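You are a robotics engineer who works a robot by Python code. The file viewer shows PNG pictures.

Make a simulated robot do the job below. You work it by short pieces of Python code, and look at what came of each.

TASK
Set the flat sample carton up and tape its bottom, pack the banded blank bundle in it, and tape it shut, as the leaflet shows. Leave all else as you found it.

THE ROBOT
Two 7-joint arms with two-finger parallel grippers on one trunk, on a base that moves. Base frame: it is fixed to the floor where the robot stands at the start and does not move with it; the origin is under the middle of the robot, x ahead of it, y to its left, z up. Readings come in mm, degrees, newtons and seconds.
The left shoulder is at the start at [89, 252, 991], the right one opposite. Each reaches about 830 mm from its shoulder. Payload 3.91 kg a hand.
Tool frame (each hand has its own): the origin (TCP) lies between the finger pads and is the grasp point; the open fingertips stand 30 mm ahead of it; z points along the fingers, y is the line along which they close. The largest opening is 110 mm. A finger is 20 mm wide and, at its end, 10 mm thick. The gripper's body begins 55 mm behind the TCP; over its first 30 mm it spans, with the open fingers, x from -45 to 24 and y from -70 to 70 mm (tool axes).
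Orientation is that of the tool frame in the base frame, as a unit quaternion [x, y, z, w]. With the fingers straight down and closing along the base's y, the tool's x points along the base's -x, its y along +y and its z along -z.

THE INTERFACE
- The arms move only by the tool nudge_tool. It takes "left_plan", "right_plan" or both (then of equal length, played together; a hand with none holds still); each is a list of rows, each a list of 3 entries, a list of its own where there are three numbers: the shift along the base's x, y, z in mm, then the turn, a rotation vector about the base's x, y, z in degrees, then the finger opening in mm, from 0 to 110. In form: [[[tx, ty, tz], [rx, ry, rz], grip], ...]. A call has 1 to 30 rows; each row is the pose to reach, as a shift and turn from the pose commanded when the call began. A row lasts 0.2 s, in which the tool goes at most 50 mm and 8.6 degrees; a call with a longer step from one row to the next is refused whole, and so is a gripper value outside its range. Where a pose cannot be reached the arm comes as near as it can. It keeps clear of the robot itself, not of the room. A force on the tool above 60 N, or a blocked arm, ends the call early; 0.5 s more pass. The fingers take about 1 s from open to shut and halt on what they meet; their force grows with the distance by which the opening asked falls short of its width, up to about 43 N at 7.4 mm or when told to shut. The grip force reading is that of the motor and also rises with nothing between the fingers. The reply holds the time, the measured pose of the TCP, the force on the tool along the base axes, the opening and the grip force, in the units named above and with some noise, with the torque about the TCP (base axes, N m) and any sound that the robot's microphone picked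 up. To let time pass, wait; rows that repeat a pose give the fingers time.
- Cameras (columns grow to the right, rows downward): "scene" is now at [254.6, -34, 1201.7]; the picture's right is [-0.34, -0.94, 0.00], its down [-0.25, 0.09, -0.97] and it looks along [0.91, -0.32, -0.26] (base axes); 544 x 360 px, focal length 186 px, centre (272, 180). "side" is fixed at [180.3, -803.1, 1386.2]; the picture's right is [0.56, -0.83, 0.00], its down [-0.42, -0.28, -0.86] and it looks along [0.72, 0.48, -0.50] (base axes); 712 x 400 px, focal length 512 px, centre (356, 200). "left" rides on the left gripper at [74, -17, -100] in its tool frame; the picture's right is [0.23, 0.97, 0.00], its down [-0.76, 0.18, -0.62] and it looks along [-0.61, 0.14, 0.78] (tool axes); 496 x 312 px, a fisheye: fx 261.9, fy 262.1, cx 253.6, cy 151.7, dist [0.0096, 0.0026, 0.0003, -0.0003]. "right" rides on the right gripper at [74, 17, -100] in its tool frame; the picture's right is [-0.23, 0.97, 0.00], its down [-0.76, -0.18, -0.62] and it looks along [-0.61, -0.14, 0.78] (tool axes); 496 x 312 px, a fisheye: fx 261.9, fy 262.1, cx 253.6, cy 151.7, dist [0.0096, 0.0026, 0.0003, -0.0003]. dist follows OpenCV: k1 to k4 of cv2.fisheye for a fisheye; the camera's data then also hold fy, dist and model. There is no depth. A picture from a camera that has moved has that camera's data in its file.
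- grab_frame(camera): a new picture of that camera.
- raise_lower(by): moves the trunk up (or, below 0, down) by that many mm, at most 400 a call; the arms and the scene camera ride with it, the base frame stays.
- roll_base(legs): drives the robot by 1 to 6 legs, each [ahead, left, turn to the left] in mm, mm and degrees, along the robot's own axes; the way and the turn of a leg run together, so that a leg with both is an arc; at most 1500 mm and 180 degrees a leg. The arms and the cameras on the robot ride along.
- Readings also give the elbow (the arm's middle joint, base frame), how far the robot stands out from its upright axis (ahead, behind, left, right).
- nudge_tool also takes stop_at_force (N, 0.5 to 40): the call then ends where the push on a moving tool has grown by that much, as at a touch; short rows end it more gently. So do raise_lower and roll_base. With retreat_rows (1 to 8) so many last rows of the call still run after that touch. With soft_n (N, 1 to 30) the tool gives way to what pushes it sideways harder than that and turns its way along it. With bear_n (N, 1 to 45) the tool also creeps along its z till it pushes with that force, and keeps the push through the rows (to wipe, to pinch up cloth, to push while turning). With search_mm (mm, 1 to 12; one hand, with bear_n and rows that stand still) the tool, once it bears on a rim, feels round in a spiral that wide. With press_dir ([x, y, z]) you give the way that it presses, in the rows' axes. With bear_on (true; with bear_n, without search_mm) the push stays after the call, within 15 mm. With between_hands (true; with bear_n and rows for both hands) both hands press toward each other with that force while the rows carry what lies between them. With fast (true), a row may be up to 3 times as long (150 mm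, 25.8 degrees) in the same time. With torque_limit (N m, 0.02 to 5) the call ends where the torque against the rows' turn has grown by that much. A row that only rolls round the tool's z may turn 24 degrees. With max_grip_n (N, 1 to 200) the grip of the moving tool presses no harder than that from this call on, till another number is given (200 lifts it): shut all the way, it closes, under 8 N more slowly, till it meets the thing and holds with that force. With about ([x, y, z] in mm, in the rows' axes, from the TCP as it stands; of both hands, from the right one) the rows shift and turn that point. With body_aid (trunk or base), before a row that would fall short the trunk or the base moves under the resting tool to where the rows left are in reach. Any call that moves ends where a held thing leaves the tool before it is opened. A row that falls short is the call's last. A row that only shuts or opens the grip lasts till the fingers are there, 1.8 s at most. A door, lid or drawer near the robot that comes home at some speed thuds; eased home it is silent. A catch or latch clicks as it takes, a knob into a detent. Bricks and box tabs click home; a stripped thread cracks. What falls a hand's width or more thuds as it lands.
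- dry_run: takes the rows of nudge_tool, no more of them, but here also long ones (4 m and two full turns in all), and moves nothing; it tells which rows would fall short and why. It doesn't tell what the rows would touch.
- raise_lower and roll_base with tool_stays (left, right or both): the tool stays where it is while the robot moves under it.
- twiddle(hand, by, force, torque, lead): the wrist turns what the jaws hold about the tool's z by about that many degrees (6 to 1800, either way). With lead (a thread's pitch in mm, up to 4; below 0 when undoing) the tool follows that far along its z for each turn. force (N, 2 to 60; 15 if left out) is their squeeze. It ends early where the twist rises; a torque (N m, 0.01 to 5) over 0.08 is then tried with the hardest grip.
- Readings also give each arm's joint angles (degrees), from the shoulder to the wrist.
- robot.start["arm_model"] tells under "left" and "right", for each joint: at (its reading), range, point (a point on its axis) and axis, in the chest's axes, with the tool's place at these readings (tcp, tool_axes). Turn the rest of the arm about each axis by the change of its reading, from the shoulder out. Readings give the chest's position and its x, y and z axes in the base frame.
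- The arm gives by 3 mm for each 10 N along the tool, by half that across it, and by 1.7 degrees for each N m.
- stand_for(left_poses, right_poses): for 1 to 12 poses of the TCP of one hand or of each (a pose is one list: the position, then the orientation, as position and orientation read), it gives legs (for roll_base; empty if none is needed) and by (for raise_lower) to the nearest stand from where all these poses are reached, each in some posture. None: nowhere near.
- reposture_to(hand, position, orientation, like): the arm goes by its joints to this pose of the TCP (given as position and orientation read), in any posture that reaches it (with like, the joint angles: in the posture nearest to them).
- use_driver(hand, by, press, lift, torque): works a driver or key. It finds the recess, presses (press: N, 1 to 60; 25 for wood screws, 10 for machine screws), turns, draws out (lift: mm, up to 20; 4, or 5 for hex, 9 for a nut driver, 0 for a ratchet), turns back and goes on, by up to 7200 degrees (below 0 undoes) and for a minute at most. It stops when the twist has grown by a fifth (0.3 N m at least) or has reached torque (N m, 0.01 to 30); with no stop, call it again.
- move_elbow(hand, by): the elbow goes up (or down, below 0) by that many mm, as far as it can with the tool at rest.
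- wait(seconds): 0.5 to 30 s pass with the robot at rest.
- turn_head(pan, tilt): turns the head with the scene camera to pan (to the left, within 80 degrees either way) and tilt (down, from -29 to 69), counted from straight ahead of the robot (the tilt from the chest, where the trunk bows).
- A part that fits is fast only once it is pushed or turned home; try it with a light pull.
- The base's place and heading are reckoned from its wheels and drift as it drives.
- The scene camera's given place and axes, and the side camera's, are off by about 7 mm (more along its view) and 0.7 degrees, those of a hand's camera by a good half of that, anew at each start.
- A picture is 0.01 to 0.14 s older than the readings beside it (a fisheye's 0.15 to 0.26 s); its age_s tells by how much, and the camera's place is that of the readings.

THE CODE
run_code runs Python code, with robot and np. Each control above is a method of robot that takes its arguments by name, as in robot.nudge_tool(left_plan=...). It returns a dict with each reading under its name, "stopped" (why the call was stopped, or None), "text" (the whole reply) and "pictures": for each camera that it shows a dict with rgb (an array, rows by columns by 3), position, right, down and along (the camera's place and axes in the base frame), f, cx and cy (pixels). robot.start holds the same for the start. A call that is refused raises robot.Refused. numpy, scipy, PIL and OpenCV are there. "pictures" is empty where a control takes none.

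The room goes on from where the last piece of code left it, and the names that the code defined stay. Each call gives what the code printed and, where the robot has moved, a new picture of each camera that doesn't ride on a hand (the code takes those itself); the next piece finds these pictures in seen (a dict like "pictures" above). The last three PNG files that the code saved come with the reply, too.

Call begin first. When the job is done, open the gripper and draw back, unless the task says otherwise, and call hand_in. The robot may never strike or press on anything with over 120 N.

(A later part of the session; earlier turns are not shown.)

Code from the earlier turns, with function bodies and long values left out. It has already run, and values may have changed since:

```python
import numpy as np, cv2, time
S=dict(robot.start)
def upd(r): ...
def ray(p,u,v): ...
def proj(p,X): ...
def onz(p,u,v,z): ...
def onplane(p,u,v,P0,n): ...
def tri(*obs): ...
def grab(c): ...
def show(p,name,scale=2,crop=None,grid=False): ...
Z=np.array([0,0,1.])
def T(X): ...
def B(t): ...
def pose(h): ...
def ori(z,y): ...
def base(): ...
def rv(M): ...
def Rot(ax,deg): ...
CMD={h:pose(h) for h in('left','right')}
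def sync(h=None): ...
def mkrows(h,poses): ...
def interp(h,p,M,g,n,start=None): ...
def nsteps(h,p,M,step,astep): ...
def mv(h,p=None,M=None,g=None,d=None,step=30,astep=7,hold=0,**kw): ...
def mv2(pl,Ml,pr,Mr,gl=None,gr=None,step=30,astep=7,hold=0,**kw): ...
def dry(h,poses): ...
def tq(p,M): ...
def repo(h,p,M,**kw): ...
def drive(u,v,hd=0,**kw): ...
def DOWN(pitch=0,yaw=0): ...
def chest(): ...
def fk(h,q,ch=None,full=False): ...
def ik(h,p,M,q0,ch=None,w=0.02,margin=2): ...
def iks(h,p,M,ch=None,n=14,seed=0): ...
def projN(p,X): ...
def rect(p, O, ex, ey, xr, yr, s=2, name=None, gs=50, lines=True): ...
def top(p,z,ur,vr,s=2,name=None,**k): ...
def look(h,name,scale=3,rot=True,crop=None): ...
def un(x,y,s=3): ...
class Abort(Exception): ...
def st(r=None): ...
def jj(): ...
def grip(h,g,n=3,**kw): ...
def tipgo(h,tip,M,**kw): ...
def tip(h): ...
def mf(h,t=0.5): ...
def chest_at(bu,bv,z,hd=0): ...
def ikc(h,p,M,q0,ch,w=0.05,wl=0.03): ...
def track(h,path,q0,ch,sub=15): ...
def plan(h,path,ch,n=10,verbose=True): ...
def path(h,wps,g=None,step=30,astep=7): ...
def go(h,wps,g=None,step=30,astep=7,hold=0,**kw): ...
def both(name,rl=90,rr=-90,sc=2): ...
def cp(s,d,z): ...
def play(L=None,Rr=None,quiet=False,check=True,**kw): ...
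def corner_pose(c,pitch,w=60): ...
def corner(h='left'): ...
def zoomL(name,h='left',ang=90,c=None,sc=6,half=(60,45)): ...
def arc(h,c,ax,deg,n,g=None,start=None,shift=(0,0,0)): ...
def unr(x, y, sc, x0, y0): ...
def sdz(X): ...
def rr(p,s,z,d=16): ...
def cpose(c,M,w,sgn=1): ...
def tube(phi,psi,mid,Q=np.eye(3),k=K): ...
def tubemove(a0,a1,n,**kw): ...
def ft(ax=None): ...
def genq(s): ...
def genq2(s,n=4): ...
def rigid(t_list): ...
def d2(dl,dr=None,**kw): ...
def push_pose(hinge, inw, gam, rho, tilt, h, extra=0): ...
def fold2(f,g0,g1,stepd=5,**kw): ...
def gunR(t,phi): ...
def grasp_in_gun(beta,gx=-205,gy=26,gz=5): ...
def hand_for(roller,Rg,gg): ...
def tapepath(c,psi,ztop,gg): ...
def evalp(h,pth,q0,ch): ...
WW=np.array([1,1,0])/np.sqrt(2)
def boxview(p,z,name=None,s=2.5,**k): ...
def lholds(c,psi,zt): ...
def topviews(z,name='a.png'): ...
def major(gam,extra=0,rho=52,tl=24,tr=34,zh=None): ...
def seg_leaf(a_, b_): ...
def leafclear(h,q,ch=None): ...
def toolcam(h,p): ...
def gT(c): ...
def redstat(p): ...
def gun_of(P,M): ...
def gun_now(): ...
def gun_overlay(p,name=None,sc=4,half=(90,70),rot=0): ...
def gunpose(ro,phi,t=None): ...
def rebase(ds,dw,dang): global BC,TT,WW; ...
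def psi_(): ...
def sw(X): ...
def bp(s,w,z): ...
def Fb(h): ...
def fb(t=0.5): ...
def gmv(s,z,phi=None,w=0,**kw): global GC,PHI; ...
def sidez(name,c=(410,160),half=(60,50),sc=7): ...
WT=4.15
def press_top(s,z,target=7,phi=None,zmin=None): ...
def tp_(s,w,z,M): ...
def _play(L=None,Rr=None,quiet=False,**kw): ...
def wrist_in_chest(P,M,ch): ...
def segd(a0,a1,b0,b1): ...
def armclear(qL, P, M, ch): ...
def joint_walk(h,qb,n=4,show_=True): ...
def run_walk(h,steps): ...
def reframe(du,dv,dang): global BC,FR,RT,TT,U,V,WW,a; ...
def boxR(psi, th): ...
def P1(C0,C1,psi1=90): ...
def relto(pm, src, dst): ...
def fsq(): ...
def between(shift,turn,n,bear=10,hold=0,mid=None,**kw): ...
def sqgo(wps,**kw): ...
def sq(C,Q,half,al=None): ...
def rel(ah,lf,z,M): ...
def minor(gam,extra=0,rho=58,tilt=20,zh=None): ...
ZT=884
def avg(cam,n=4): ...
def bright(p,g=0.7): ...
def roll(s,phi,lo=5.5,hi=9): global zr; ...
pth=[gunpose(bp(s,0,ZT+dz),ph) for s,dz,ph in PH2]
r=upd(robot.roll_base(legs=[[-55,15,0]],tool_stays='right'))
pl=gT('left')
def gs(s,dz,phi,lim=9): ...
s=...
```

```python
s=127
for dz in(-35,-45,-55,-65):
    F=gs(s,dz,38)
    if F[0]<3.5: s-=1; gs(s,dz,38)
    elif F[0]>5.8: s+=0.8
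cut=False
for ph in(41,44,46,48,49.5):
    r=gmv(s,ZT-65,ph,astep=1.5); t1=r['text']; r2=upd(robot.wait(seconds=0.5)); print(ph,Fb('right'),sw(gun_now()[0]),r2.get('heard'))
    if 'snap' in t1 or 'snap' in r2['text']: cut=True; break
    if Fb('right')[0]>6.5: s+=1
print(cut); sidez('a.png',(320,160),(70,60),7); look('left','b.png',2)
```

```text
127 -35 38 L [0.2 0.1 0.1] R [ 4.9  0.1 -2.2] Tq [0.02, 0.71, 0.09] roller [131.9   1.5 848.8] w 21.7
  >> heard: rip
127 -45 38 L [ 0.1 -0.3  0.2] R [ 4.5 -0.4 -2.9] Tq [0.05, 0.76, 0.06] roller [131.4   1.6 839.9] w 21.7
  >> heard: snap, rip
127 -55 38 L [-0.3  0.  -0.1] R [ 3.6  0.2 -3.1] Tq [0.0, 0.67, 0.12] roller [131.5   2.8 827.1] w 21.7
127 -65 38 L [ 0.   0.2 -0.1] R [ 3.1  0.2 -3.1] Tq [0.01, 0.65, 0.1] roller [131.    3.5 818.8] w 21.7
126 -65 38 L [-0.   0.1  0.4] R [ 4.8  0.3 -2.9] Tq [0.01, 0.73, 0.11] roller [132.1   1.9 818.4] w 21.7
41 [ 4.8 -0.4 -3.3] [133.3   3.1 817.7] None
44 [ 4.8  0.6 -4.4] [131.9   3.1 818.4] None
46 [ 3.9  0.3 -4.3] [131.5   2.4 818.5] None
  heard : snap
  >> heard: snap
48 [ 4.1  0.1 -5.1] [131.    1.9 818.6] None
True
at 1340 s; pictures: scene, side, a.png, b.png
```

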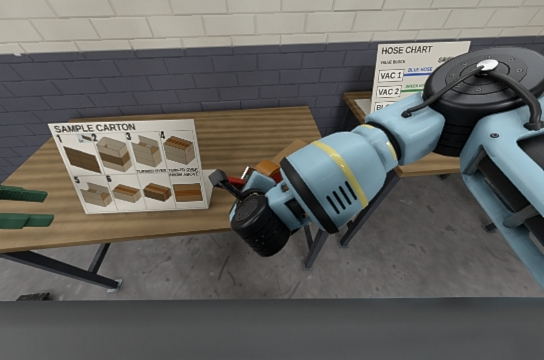

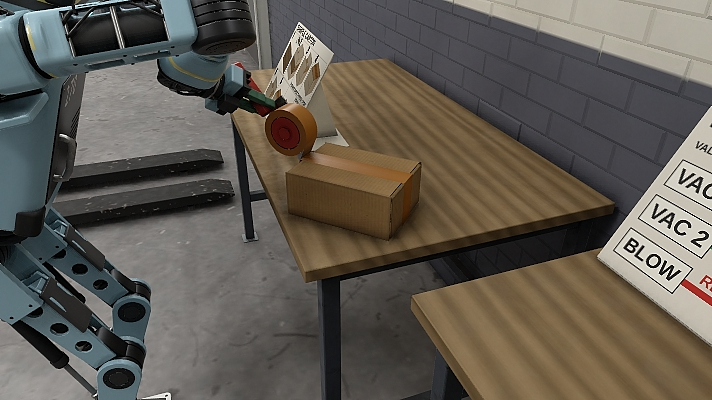

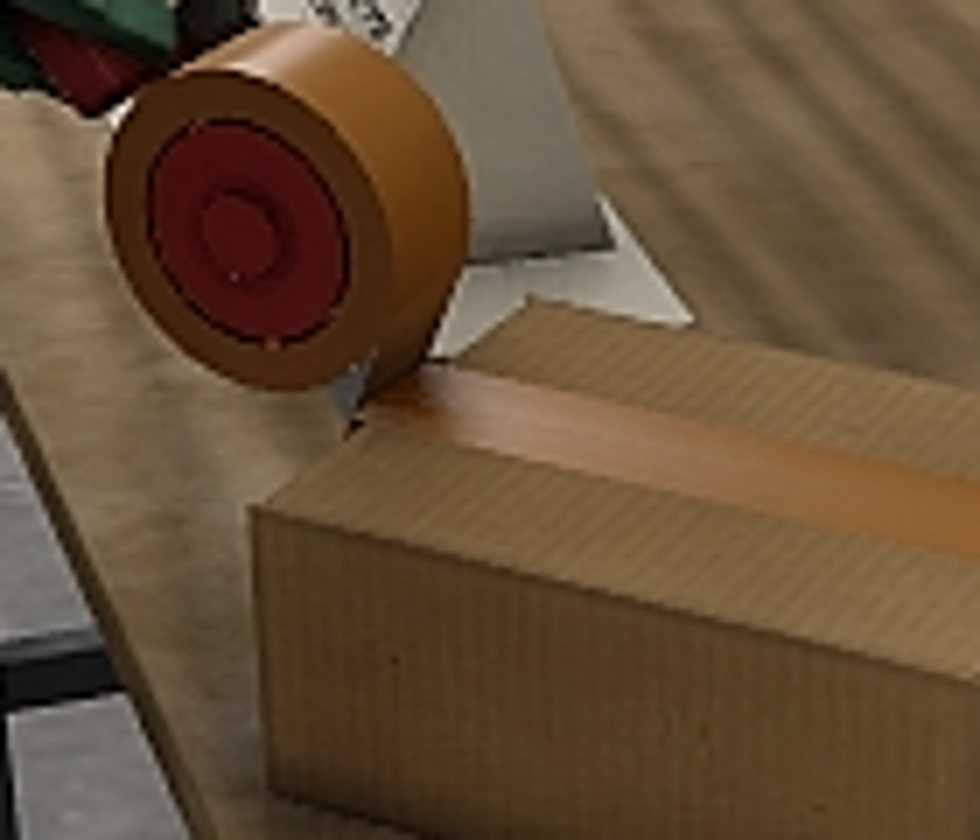

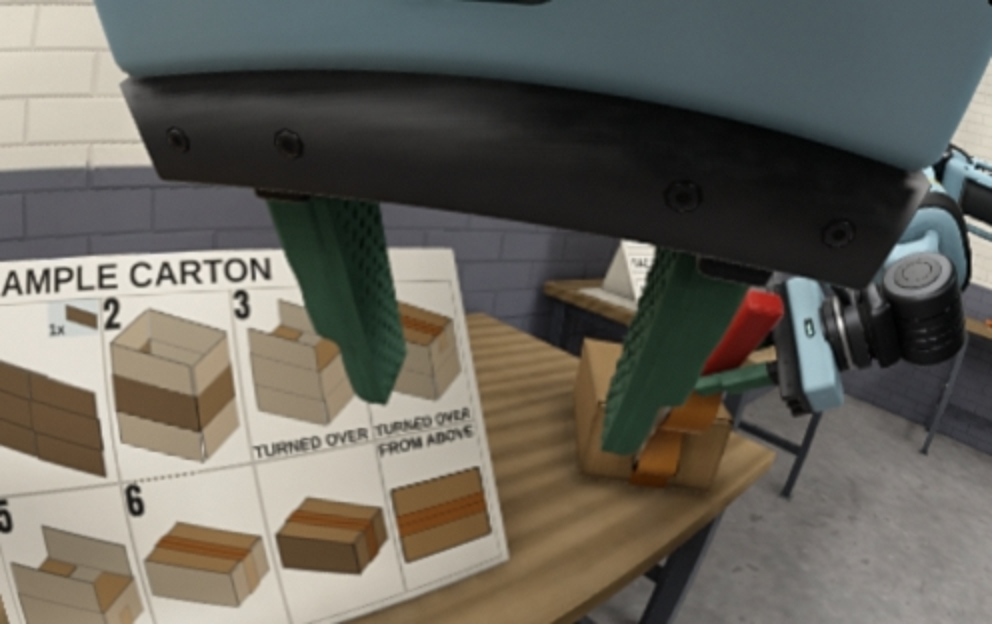

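```python
gs(134,-65,48); gs(146,-65,48); gs(160,-64,48)
print(dry('right',[gunpose(bp(160,0,ZT+60),60),gunpose(bp(60,-60,ZT+120),80)]))
sidez('a.png',(320,160),(70,60),7); look('left','b.png',2); jj()
```

```text
134 -65 48 L [-0.1 -0.   0.4] R [ 0.3  0.  -3.9] Tq [0.02, 0.3, 0.01] roller [134.3   2.1 819.2] w 21.7
146 -65 48 L [-0.2  0.1  0.3] R [ 0.4  0.  -4.4] Tq [0.01, 0.27, -0.02] roller [146.3   3.5 819.6] w 21.7
160 -64 48 L [-0.3 -0.1  0.2] R [-0.3 -0.3 -4. ] Tq [0.03, 0.3, -0.02] roller [160.4   3.3 820.7] w 21.7
every row is in reach
qL [102.2, 110.7, -71.7, 131.6, 113.5, -63.2, -26.1] [-484.8  902.9 1214.3] qR [120.5, -1.1, -115.3, 119.8, -150.1, 87.7, 68.4] [ -70.7  104.9 1228.8]
at 1346 s; pictures: scene, side, a.png, b.png
```

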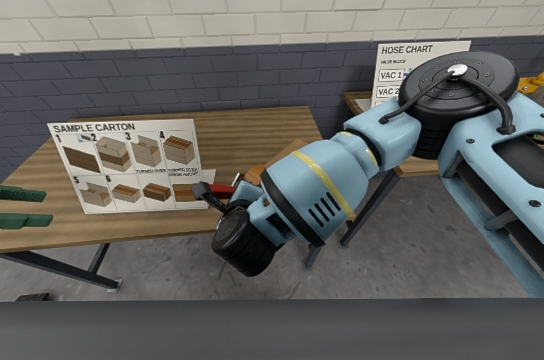

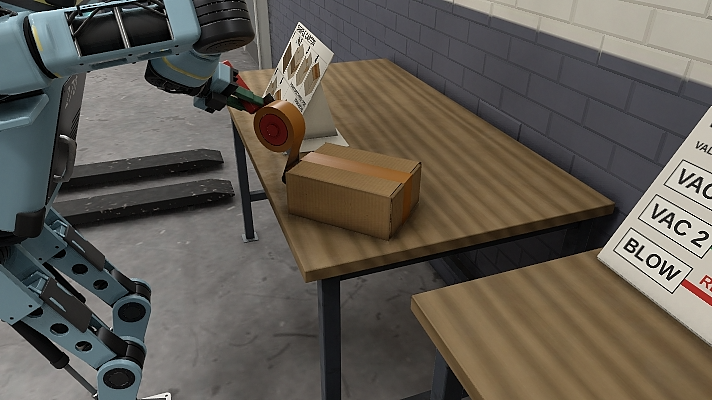

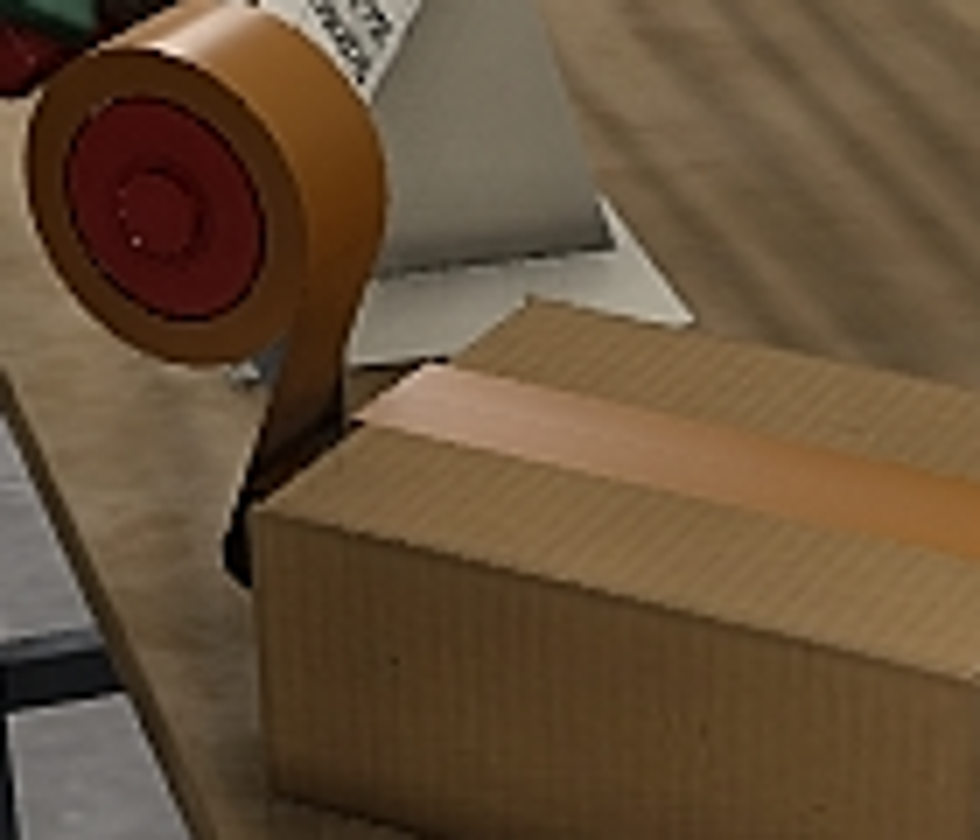

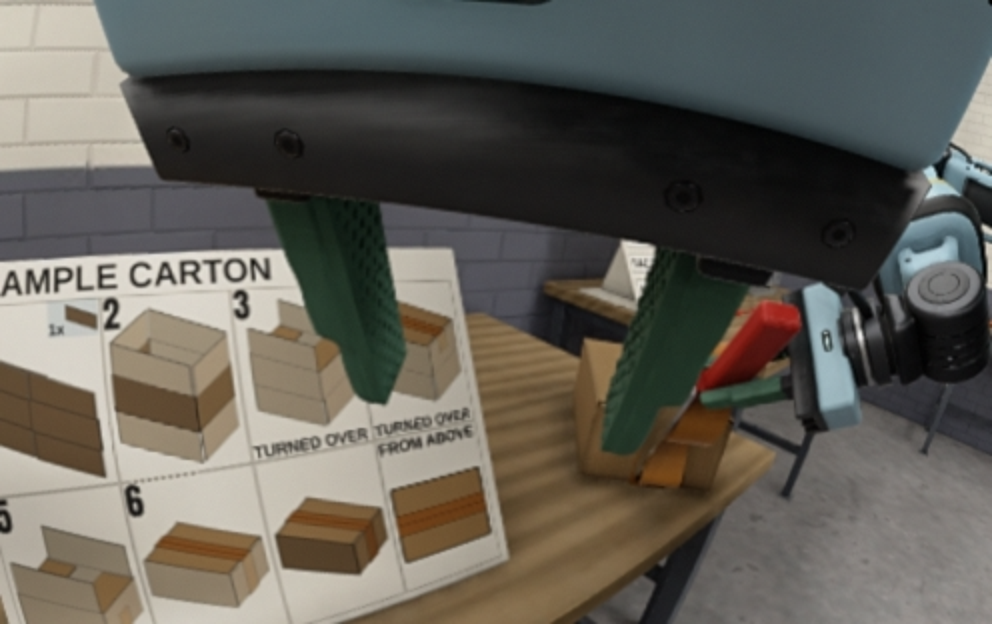

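```python
go('right',[gunpose(bp(160,0,ZT+60),58),gunpose(bp(-60,-70,ZT+110),82)],step=20,astep=4,quiet=True); jj()
mv('left',*tp_(200,0,ZT+60,DOWN(35,-psi_())),g=100); jj()
pl=avg('left'); 
rect(bright(pl,0.8),bp(121.5,0,0),WW,Z,(110,-110),(905,765),4,'a.png',gs=10,lines=False)
boxview(pl,ZT-0.5,'b.png',3); look('left','c.png',2)
```

```text
qL [102.4, 110.9, -71.1, 131.6, 113.9, -63.5, -26.0] [-487.   899.8 1211.5] qR [128.8, 46.3, -91.1, 89.1, -80.8, 55.9, -7.7] [-160.7 -147.2 1262.1]
  >> stops so far: 3
L [ 19.2 367.3 967.3] z [0.43, -0.38, -0.82] y [0.66, 0.75, 0.0] F [0.7 1.  0.1] w 99.8 g 0.0
R [ 181.9  125.8 1194.4] z [0.54, 0.46, -0.7] y [0.74, -0.66, 0.14] F [ 0.   0.4 -4.8] w 21.7 g 43.3
qL [91.8, 34.5, -80.0, 121.4, 51.2, -72.0, 45.6] [-120.6  740.1 1093.5] qR [128.8, 46.3, -91.1, 89.1, -80.8, 56.1, -7.7] [-158.1 -147.5 1261. ]
at 1355 s; pictures: scene, side, a.png, b.png, c.png
```

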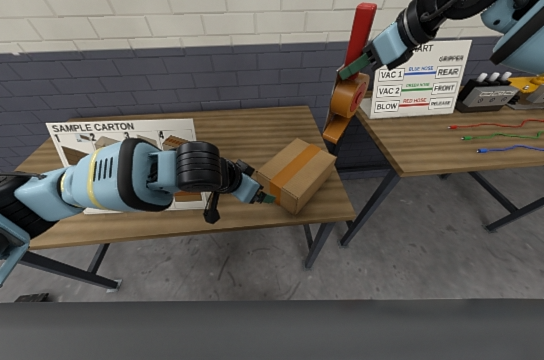

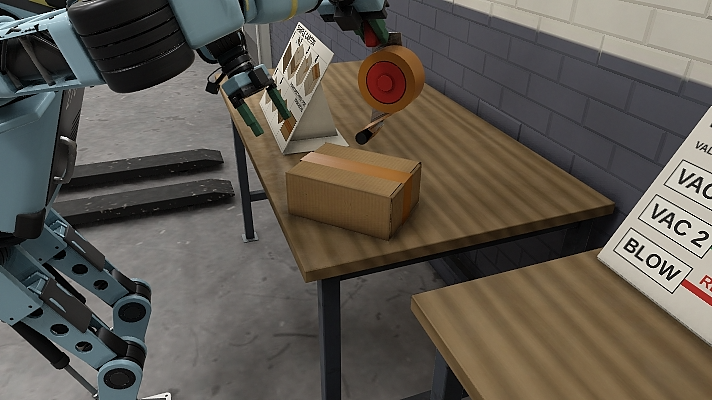

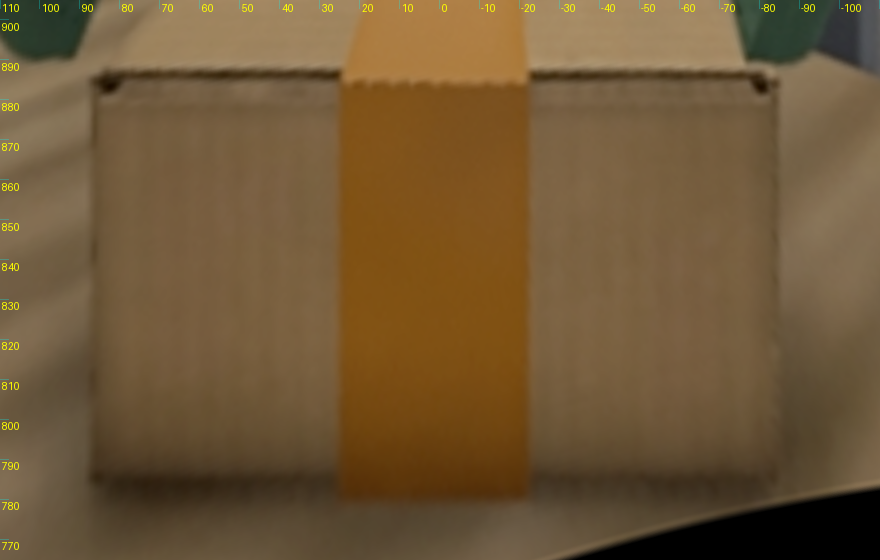

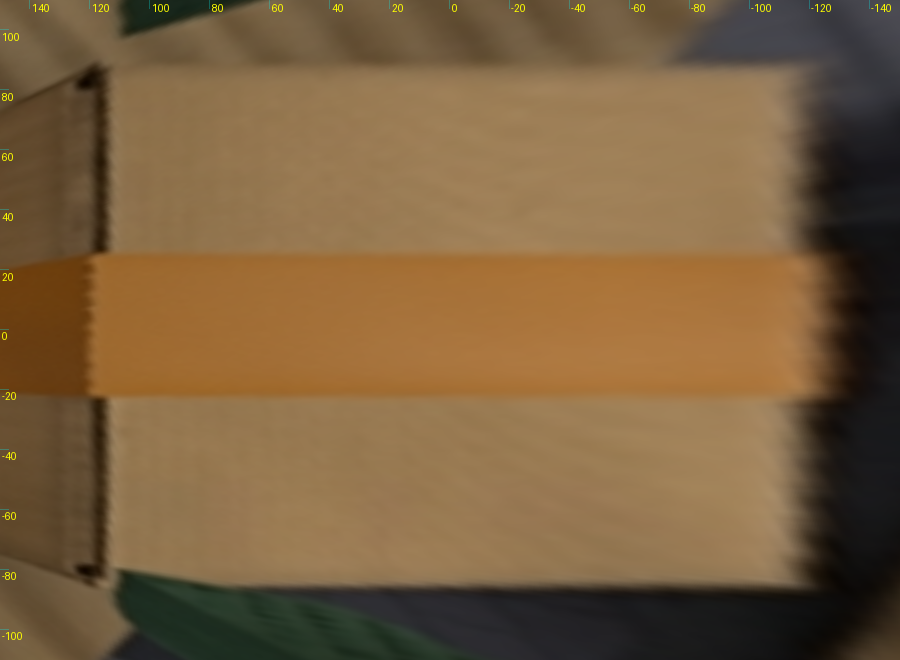

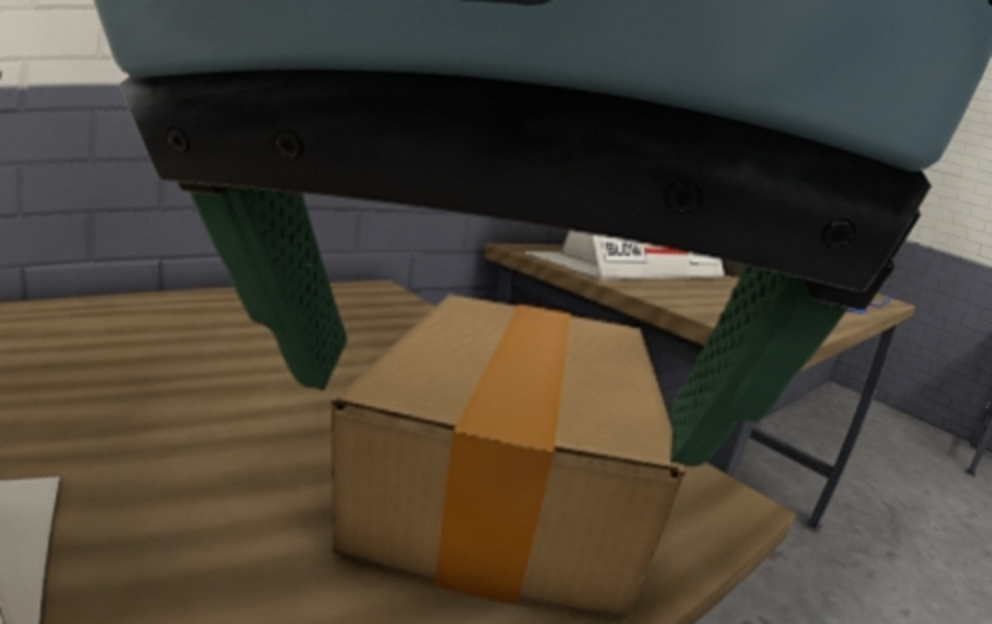

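```python
go('left',[rel(380,200,1060,DOWN(25,-35)),rel(330,480,1080,DOWN(20,-10))],g=56,quiet=True)
drive(-730,330,0)
qa=np.array(S['right_joint angles']); print(qa)
steps=joint_walk('right',[110.3,32.6,-77.7,117.5,54.3,-83.9,68.3],4)
print(pose('left')[0],chest()[0])
```

```text
base [-718.3  326.5    0.5] None
[129.3  46.3 -91.2  89.  -80.4  56.3  -7.7]
0.25 [-131.2  273.9 1272.3] [-186.8  440.6 1177.3]
0.5 [-122.6  296.5 1320.9] [-146.3  472.7 1411.8]
0.75 [-106.   281.1 1241.4] [  15.7  377.1 1367.3]
1.0 [-189.5  258.  1102.5] [   8.7  280.8 1091.3]
[-388.3  808.5 1078.4] [-684.9  325.9 1190.3]
at 1362 s; pictures: scene, side
```

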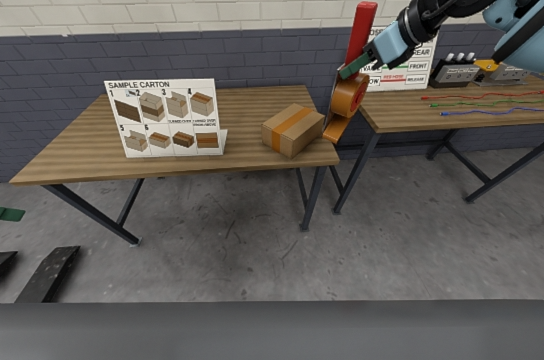

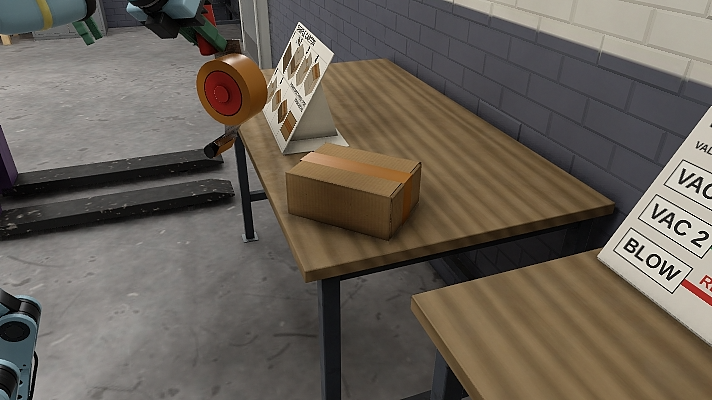

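```python
run_walk('right',steps); print(redstat(gT('right')),S['right_width'])
mv('right',*rel(470,-100,1030,DOWN(45,15)),quiet=True)
mv('left',*rel(360,360,1110,DOWN(20,-30)),quiet=True)
drive(-700,1190,0); drive(-430,1190,0); jj(); st()
ps=gT('scene'); top(ps,780,(-50,750),(820,1480),1.3,'a.png',gs=50,lines=False)
```

```text
[108.0, 32.4, -74.9, 117.6, 53.9, -85.4, 66.8]
([104, 240, 101, 254, 100, 269], [130, 133]) 21.7
base [-683.6 1183.7   -0.6] None
base [-429.6 1185.5    0.3] None
qL [102.0, 89.9, -57.5, 133.5, 100.8, -87.1, 15.3] [-358.3 1772.9 1194.9] qR [99.4, 39.2, -80.9, 133.1, 39.6, -86.5, 76.1] [-109.   752.1 1127.5]
L [ -76.9 1553.7 1110.1] z [0.3, -0.17, -0.94] y [0.5, 0.87, -0.0] F [ 0.3  0.1 -0.3] w 56.0 g 0.1
R [  35.5 1094.1 1031.5] z [0.69, 0.19, -0.7] y [-0.27, 0.96, 0.0] F [-0.4 -0.8 -4.2] w 21.7 g 42.7
at 1383 s; pictures: scene, side, a.png
```

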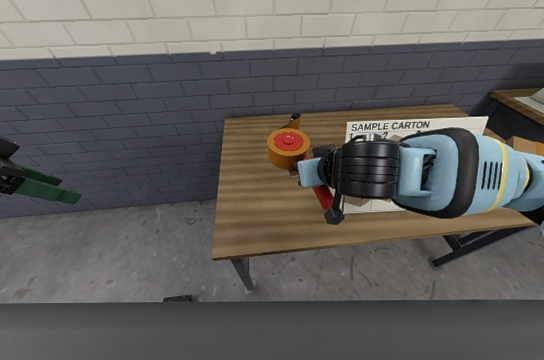

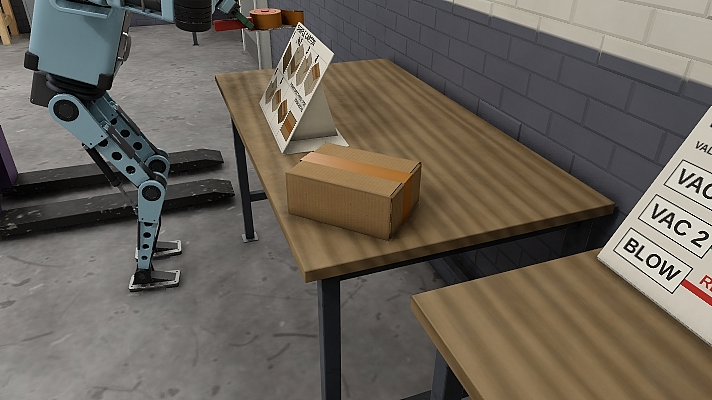

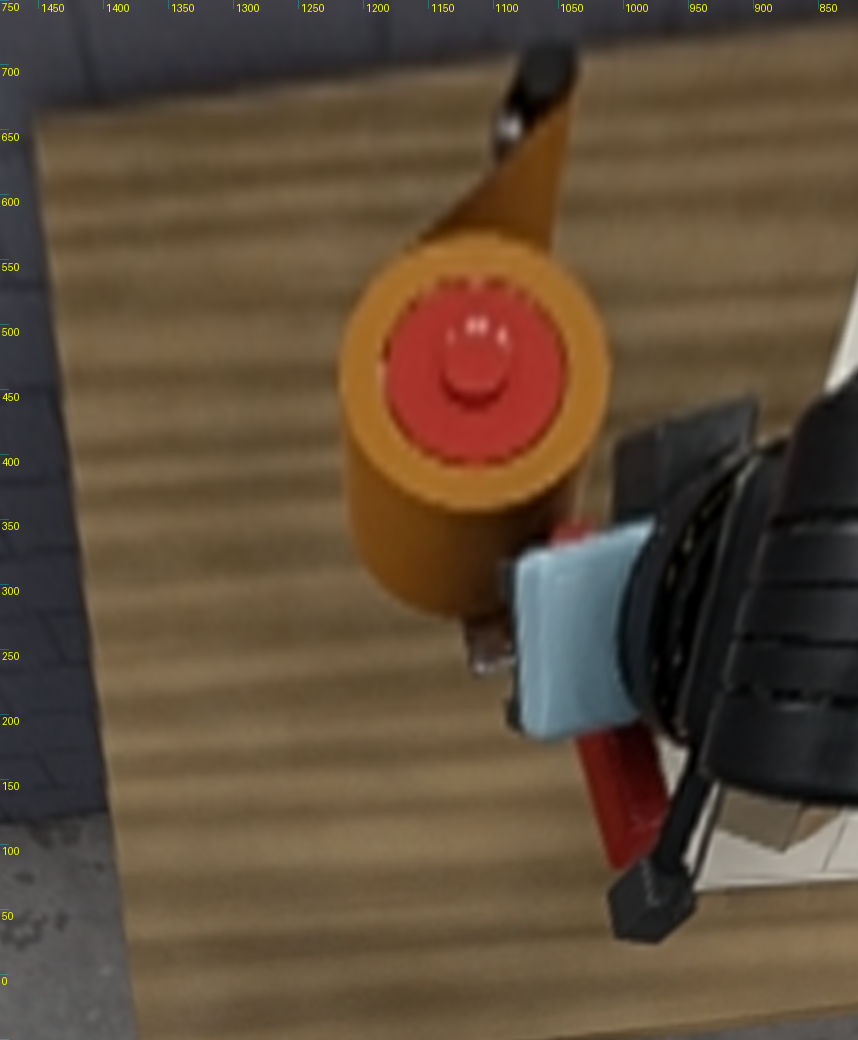

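```python
ps=avg('scene',2); show(ps,'a.png',4,(190,80,520,280),grid=10)
for n,px in dict(FL=(213.3,258.5),BL=(224.5,118),BR=(452,104.5)).items(): print(n,onz(ps,*px,780))
print(robot.start['pictures'].keys())
s0=robot.start['pictures']['side']; show(s0,'b.png',5,(200,10,460,180),grid=20)
```

```text
FL [ -86.5 1364.7  780. ]
BL [ 663.8 1459.4  780. ]
BR [820.  107.4 780. ]
dict_keys(['scene', 'right', 'left', 'side'])
at 1383 s; pictures: a.png, b.png
```

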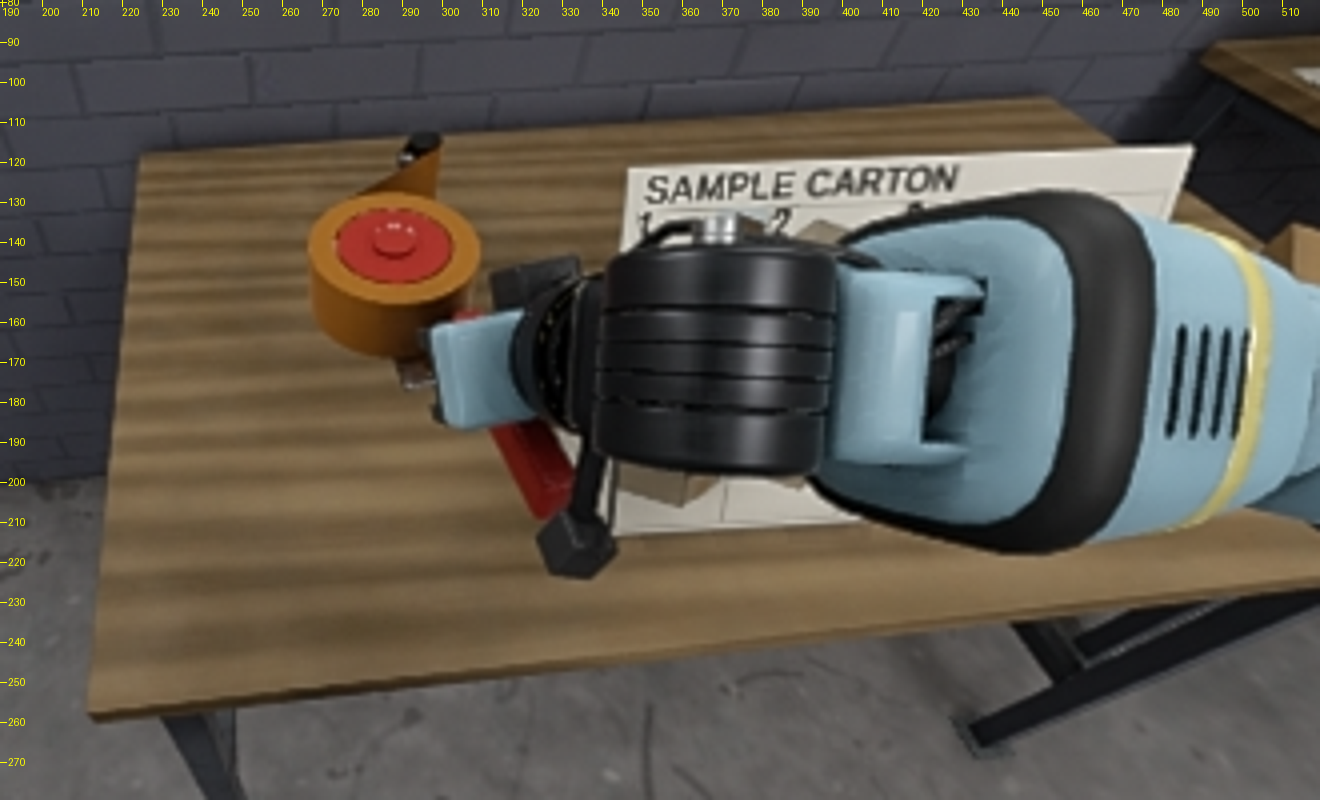

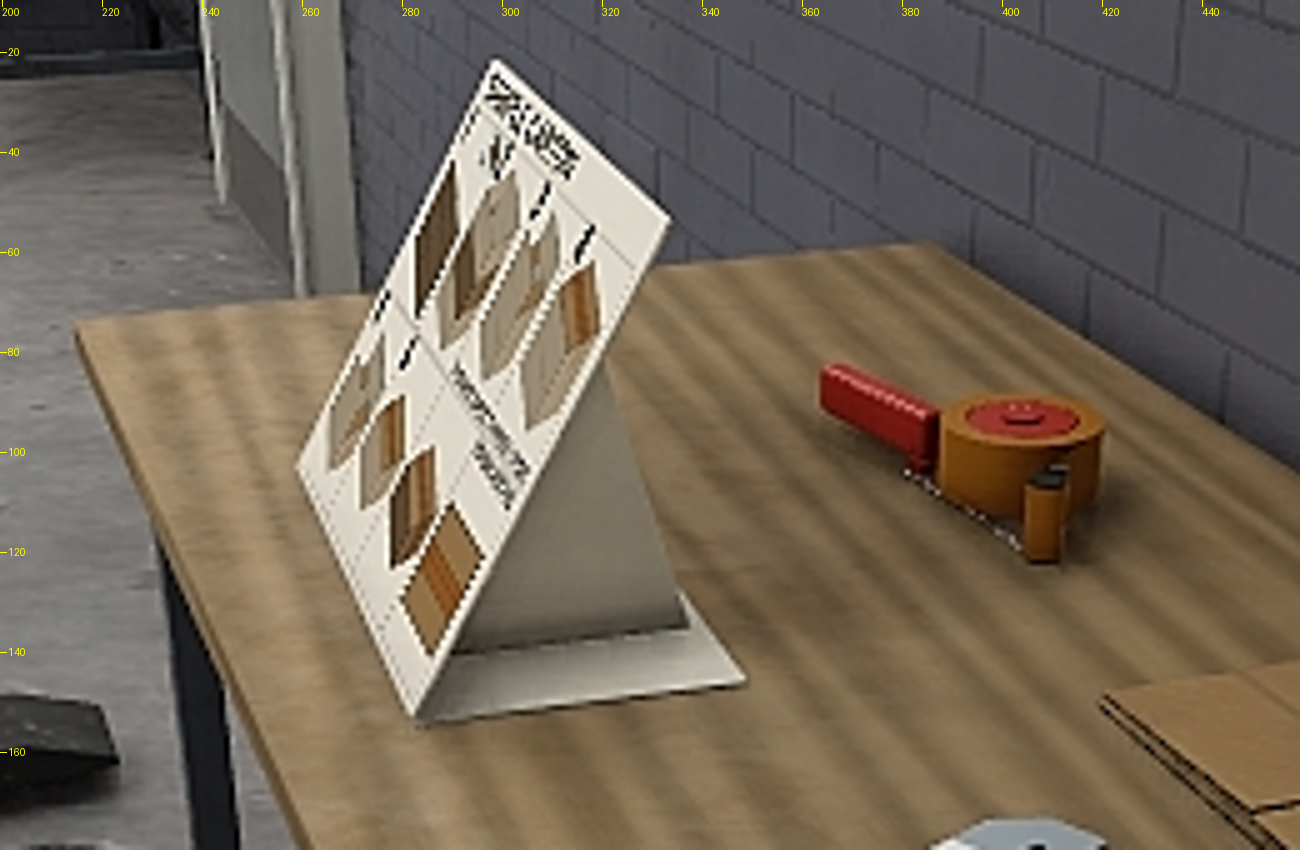

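```python
reframe(68,14,6.7)
drive(-430,1200,0)
ps=gT('scene'); 
mv('right',[100,1150,900],DOWN(45,15),quiet=True); jj(); print(leafclear('right',S['right_joint angles']))
mv('right',[110,1150,835],DOWN(45,15),step=12,quiet=True); ft(); jj(); print(leafclear('right',S['right_joint angles']))
top(gT('scene'),780,(-50,800),(820,1480),1.2,'a.png',gs=50,lines=False)
```

```text
base [-357.5 1221.5   -6.4] BC [136.4 195.8   0. ] psi 48.1
base [-429.8 1201.2    0. ] None
qL [102.1, 89.9, -57.4, 133.5, 100.9, -87.2, 15.4] [-354.1 1788.8 1195.8] qR [88.5, 29.8, -90.0, 111.5, 23.6, -72.0, 75.7] [-102.1  814.1 1068.4]
223
l [ 0.1 -0.1  0.1] [0.01, 0.0, 0.0] r [ 0.2 -0.1 -4.5] [-0.17, 0.31, 0.0]
qL [102.0, 89.9, -57.5, 133.5, 100.8, -87.0, 15.3] [-354.1 1788.8 1195.8] qR [82.8, 27.7, -92.4, 102.5, 17.1, -64.4, 76.7] [-109.3  826.  1034.4]
216
at 1390 s; pictures: scene, side, a.png
```

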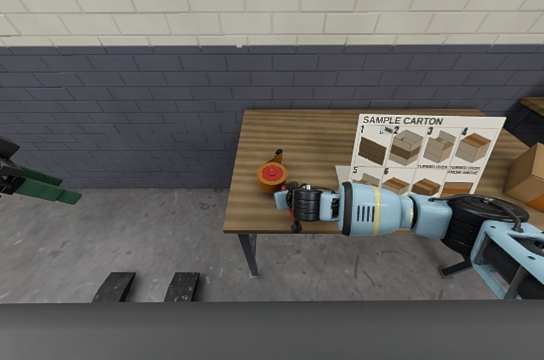

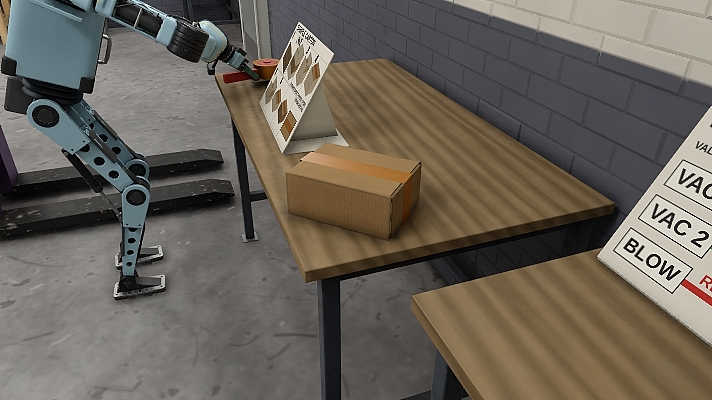

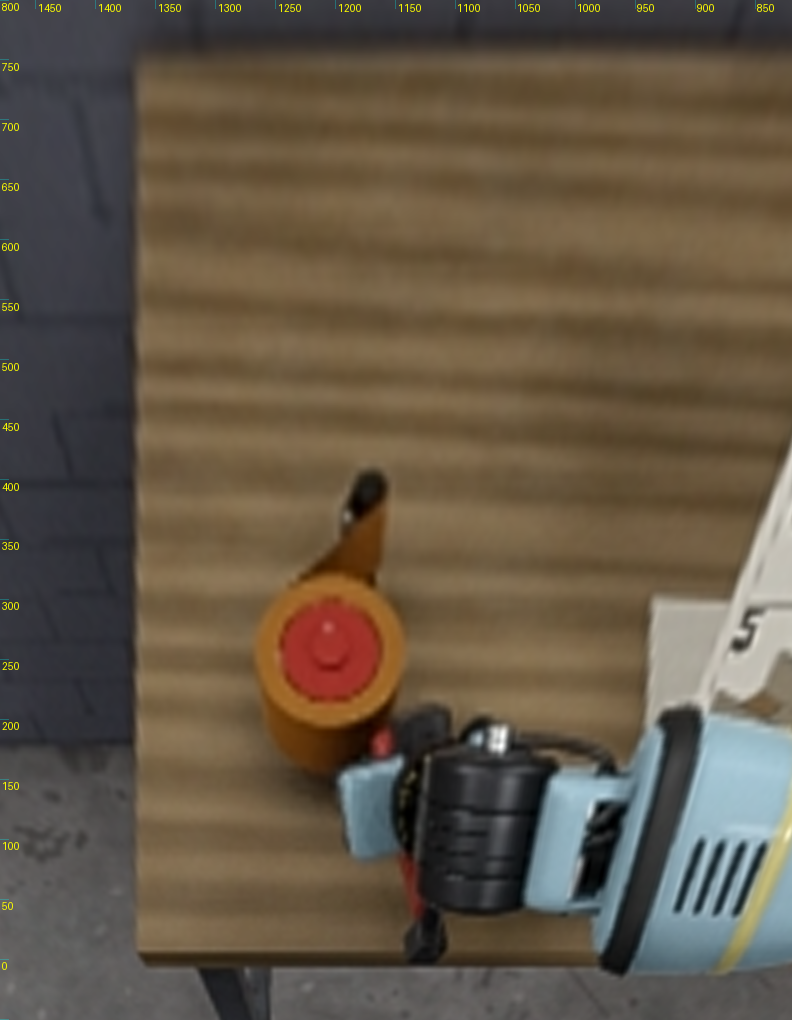

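```python
for z in(824,820,818,816.5,815,814):
    mv('right',[110,1150,z],step=3,quiet=True,check=False); f=mf('right'); print(z,f)
    if f[2]>-1.2: break
grip('right',56,3); GP=pose('right')[0]
hd_=Rot(Z,15)[:,0]; lf_=Rot(Z,15)[:,1]
mv('right',d=-10*hd_+Z*30,step=10,quiet=True); mv('right',d=-40*hd_+Z*110,quiet=True)
mv('right',*rel(340,-300,1135,DOWN(20,20)),quiet=True); jj()
drive(-430,870,0)
mv('left',GP-15*hd_+Z*125,DOWN(5,15),g=56); jj()
O=GP+30.5*hd_; O[2]=824
pl=gT('left'); rect(pl,O,lf_,hd_,(110,-70),(200,-150),3,'a.png',gs=10,lines=False)
```

```text
824 [ 0.2 -0.1 -4.1]
820 [-0.1  0.1 -4.1]
818 [-0.   0.1 -4. ]
816.5 [ 0.5  0.  -3.2]
815 [ 0.1 -0.5  2.8]
  >> left_mean force: [-0.1, -0.01, -0.01]
  >> right_mean force: [0.03, 0.16, -0.52]
  >> stops so far: 3
L [ -72.5 1567.1 1111.1] z [0.29, -0.17, -0.94] y [0.5, 0.87, -0.0] F [1.1 0.4 0.5] w 56.0 g 0.0
R [ 107.5 1148.   817.2] z [0.68, 0.19, -0.71] y [-0.26, 0.97, 0.0] F [ 0.8 -0.1  0.2] w 55.8 g 0.1
qL [102.2, 89.9, -57.3, 133.5, 101.0, -87.3, 15.4] [-352.9 1791.6 1194.1] qR [113.8, 79.7, -59.9, 141.0, 101.7, -94.8, 43.0] [-293.3  628.7 1196.8]
base [-431.6  887.9    0.1] None
  >> stops so far: 3
L [  92.1 1144.4  943.2] z [0.08, 0.03, -1.0] y [-0.26, 0.97, 0.0] F [-0.7 -1.3 -0.6] w 56.0 g 0.1
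R [ -93.2  582.6 1135. ] z [0.32, 0.11, -0.94] y [-0.34, 0.94, -0.0] F [-0.7 -0.1  0.5] w 55.8 g 0.0
qL [93.4, 46.6, -72.8, 100.3, 73.4, -93.6, 66.2] [-139.  1361.2 1106.7] qR [114.1, 79.4, -59.7, 140.9, 101.9, -95.2, 43.2] [-294.6  310.7 1199.1]
at 1409 s; pictures: scene, side, a.png
```

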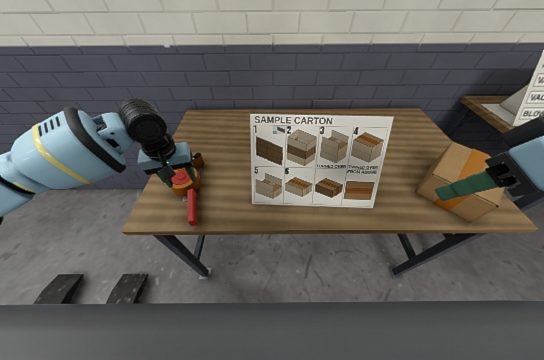

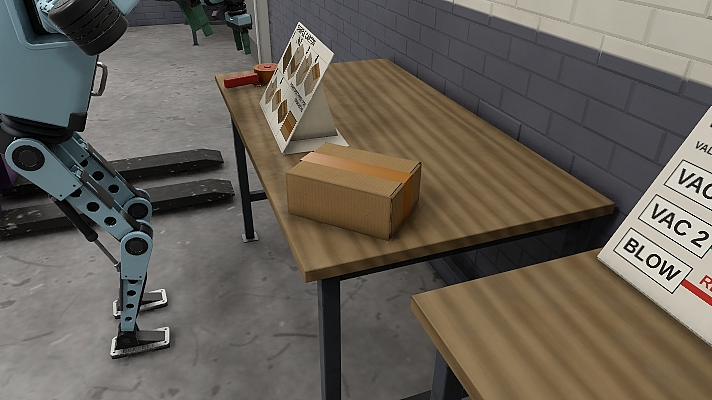

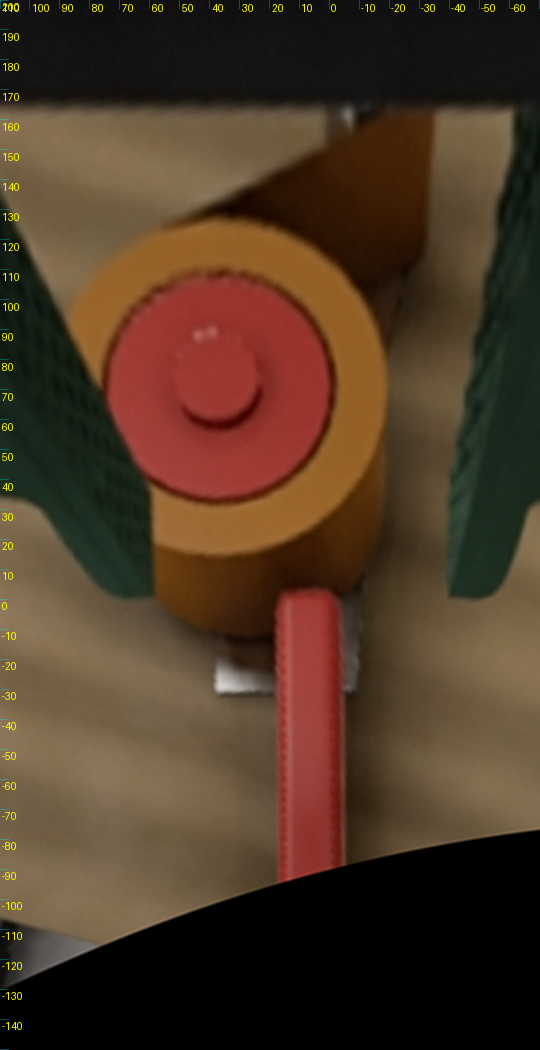

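```python
Pg=O-28.5*hd_+6.5*lf_; Pg[2]=816; Mg=DOWN(45,15.5)
mv('left',Pg-25*hd_+Z*70,Mg,quiet=True); mv('left',Pg-12*hd_+Z*25,Mg,step=15,quiet=True)
r=mv('left',Pg,Mg,step=6,stop_at_force=6,quiet=True); print(r['stopped']); look('left','a.png',2)
if not r['stopped']:
    grip('left',0,4); GL=pose('left'); mv('left',d=[0,0,20],step=7,quiet=True); ft(); mv('left',d=[0,0,90],step=20,quiet=True); ft(); print(S['left_width']); jj(); look('left','b.png',2)
```

```text
None
  >> left_mean force: [0.3, 0.28, -0.07]
  >> right_mean force: [-0.19, 0.01, 0.06]
  >> stops so far: 3
L [ 107.3 1155.8  816.3] z [0.68, 0.19, -0.71] y [-0.27, 0.96, -0.0] F [-1.2 -0.8  0. ] w 22.2 g 42.8
R [ -93.1  582.5 1134.8] z [0.32, 0.11, -0.94] y [-0.33, 0.94, -0.0] F [-1.   0.4  0.6] w 55.8 g 0.0
l [ 0.  -0.2 -4.1] [-0.15, 0.3, 0.0] r [ 0.4 -0.1 -0.1] [0.02, 0.03, 0.0]
l [-0.2 -0.4 -3.8] [-0.2, 0.27, -0.02] r [-0.1 -0.2 -0.1] [0.01, -0.02, 0.01]
22.2
qL [86.2, 52.8, -81.5, 119.0, 25.5, -81.5, 86.1] [-173.3 1385.4 1088.1] qR [114.0, 79.5, -59.8, 140.9, 101.8, -95.1, 43.2] [-293.2  312.7 1198.5]
at 1419 s; pictures: scene, side, a.png, b.png
```

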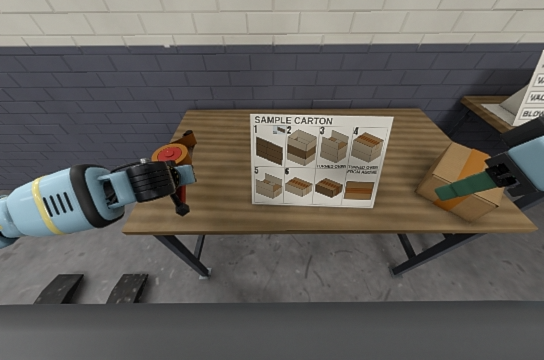

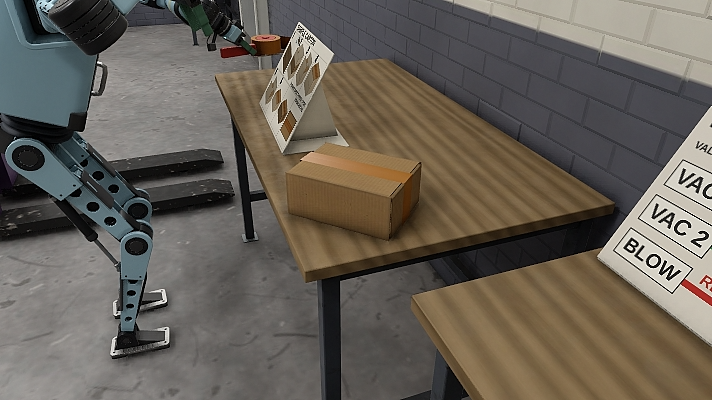

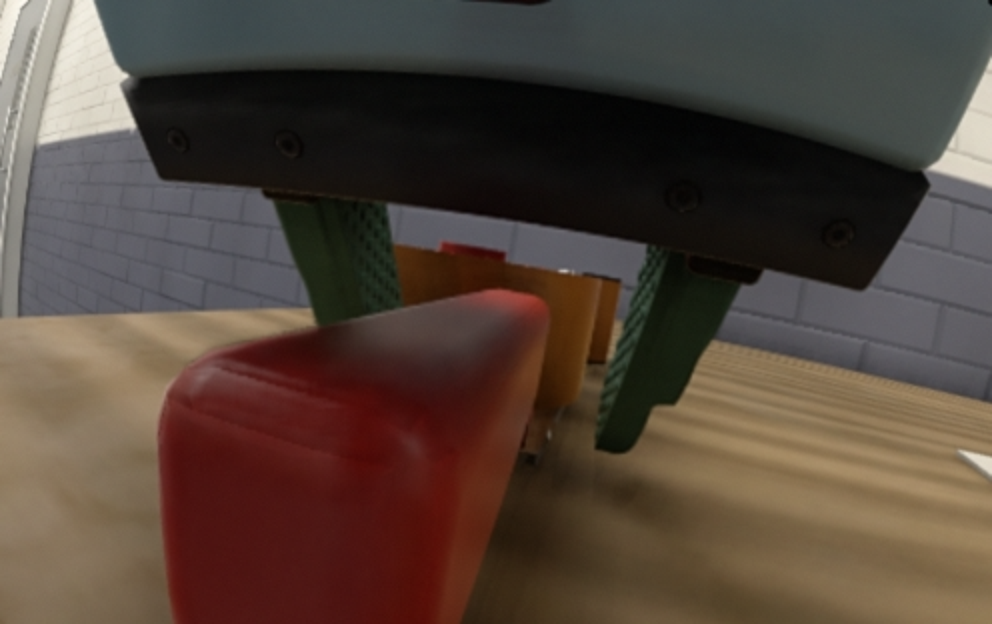

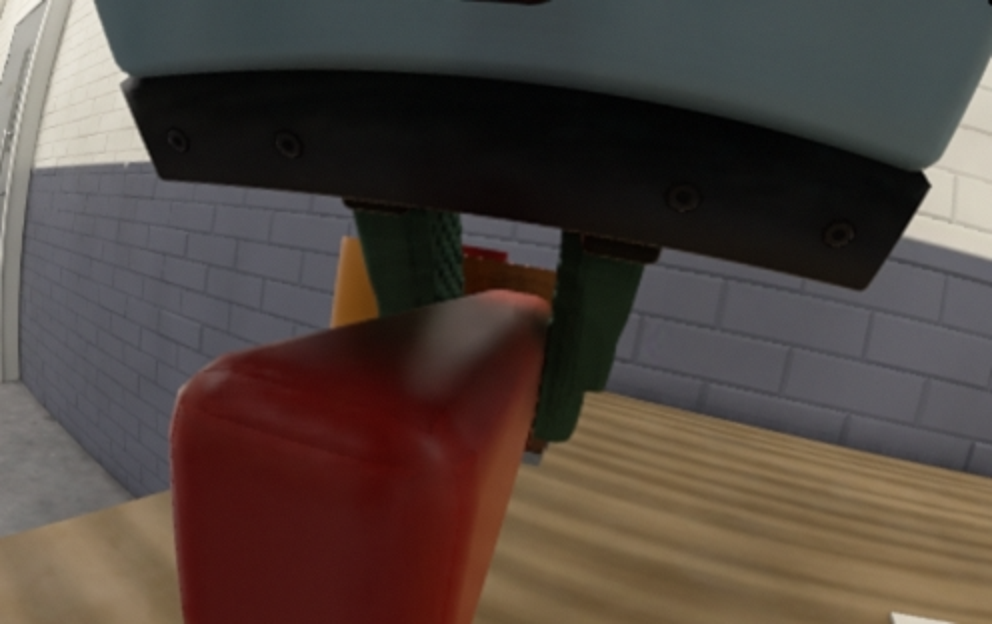

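```python
mv('left',d=[0,40,0],quiet=True)
drive(-172,862,0); st(); jj()
ps=gT('scene'); print('leaflet top corners', )
top(ps,1052,(100,400),(400,1050),1.5,'a.png',gs=50,lines=False)
HP=np.array([485.4,818.3,816]); HM=DOWN(45,-78)
way=[([440,1170,920],DOWN(45,-60)),([480,960,915],HM),(HP+Z*70,HM),(HP,HM)]
print(dry('left',way)); o=track('left',[CMD['left']]+way,S['left_joint angles'],chest()); print([(leafclear('left',x[0]),x[2].round().tolist()) for x in o])
```

```text
base [-177.9  857.    -0.1] None
L [ 361.  1167.4  924.4] z [0.68, 0.19, -0.71] y [-0.27, 0.96, -0.0] F [-0.6  0.5 -4.4] w 22.2 g 42.7
R [ 161.   557.6 1134.8] z [0.32, 0.11, -0.94] y [-0.34, 0.94, -0.0] F [ 0.5 -1.2 -0.2] w 55.8 g 0.0
qL [85.1, 59.0, -80.2, 119.2, 26.5, -76.1, 83.3] [  55.1 1382.8 1093.8] qR [114.0, 79.5, -59.8, 140.9, 101.8, -95.1, 43.2] [ -41.9  286.6 1198.8]
leaflet top corners
every row is in reach
[(202, [54.0, 1381.0, 1095.0]), (308, [76.0, 1364.0, 1091.0]), (231, [174.0, 1222.0, 1079.0]), (124, [192.0, 1097.0, 1074.0]), (84, [176.0, 1033.0, 1060.0])]
at 1422 s; pictures: scene, side, a.png
```

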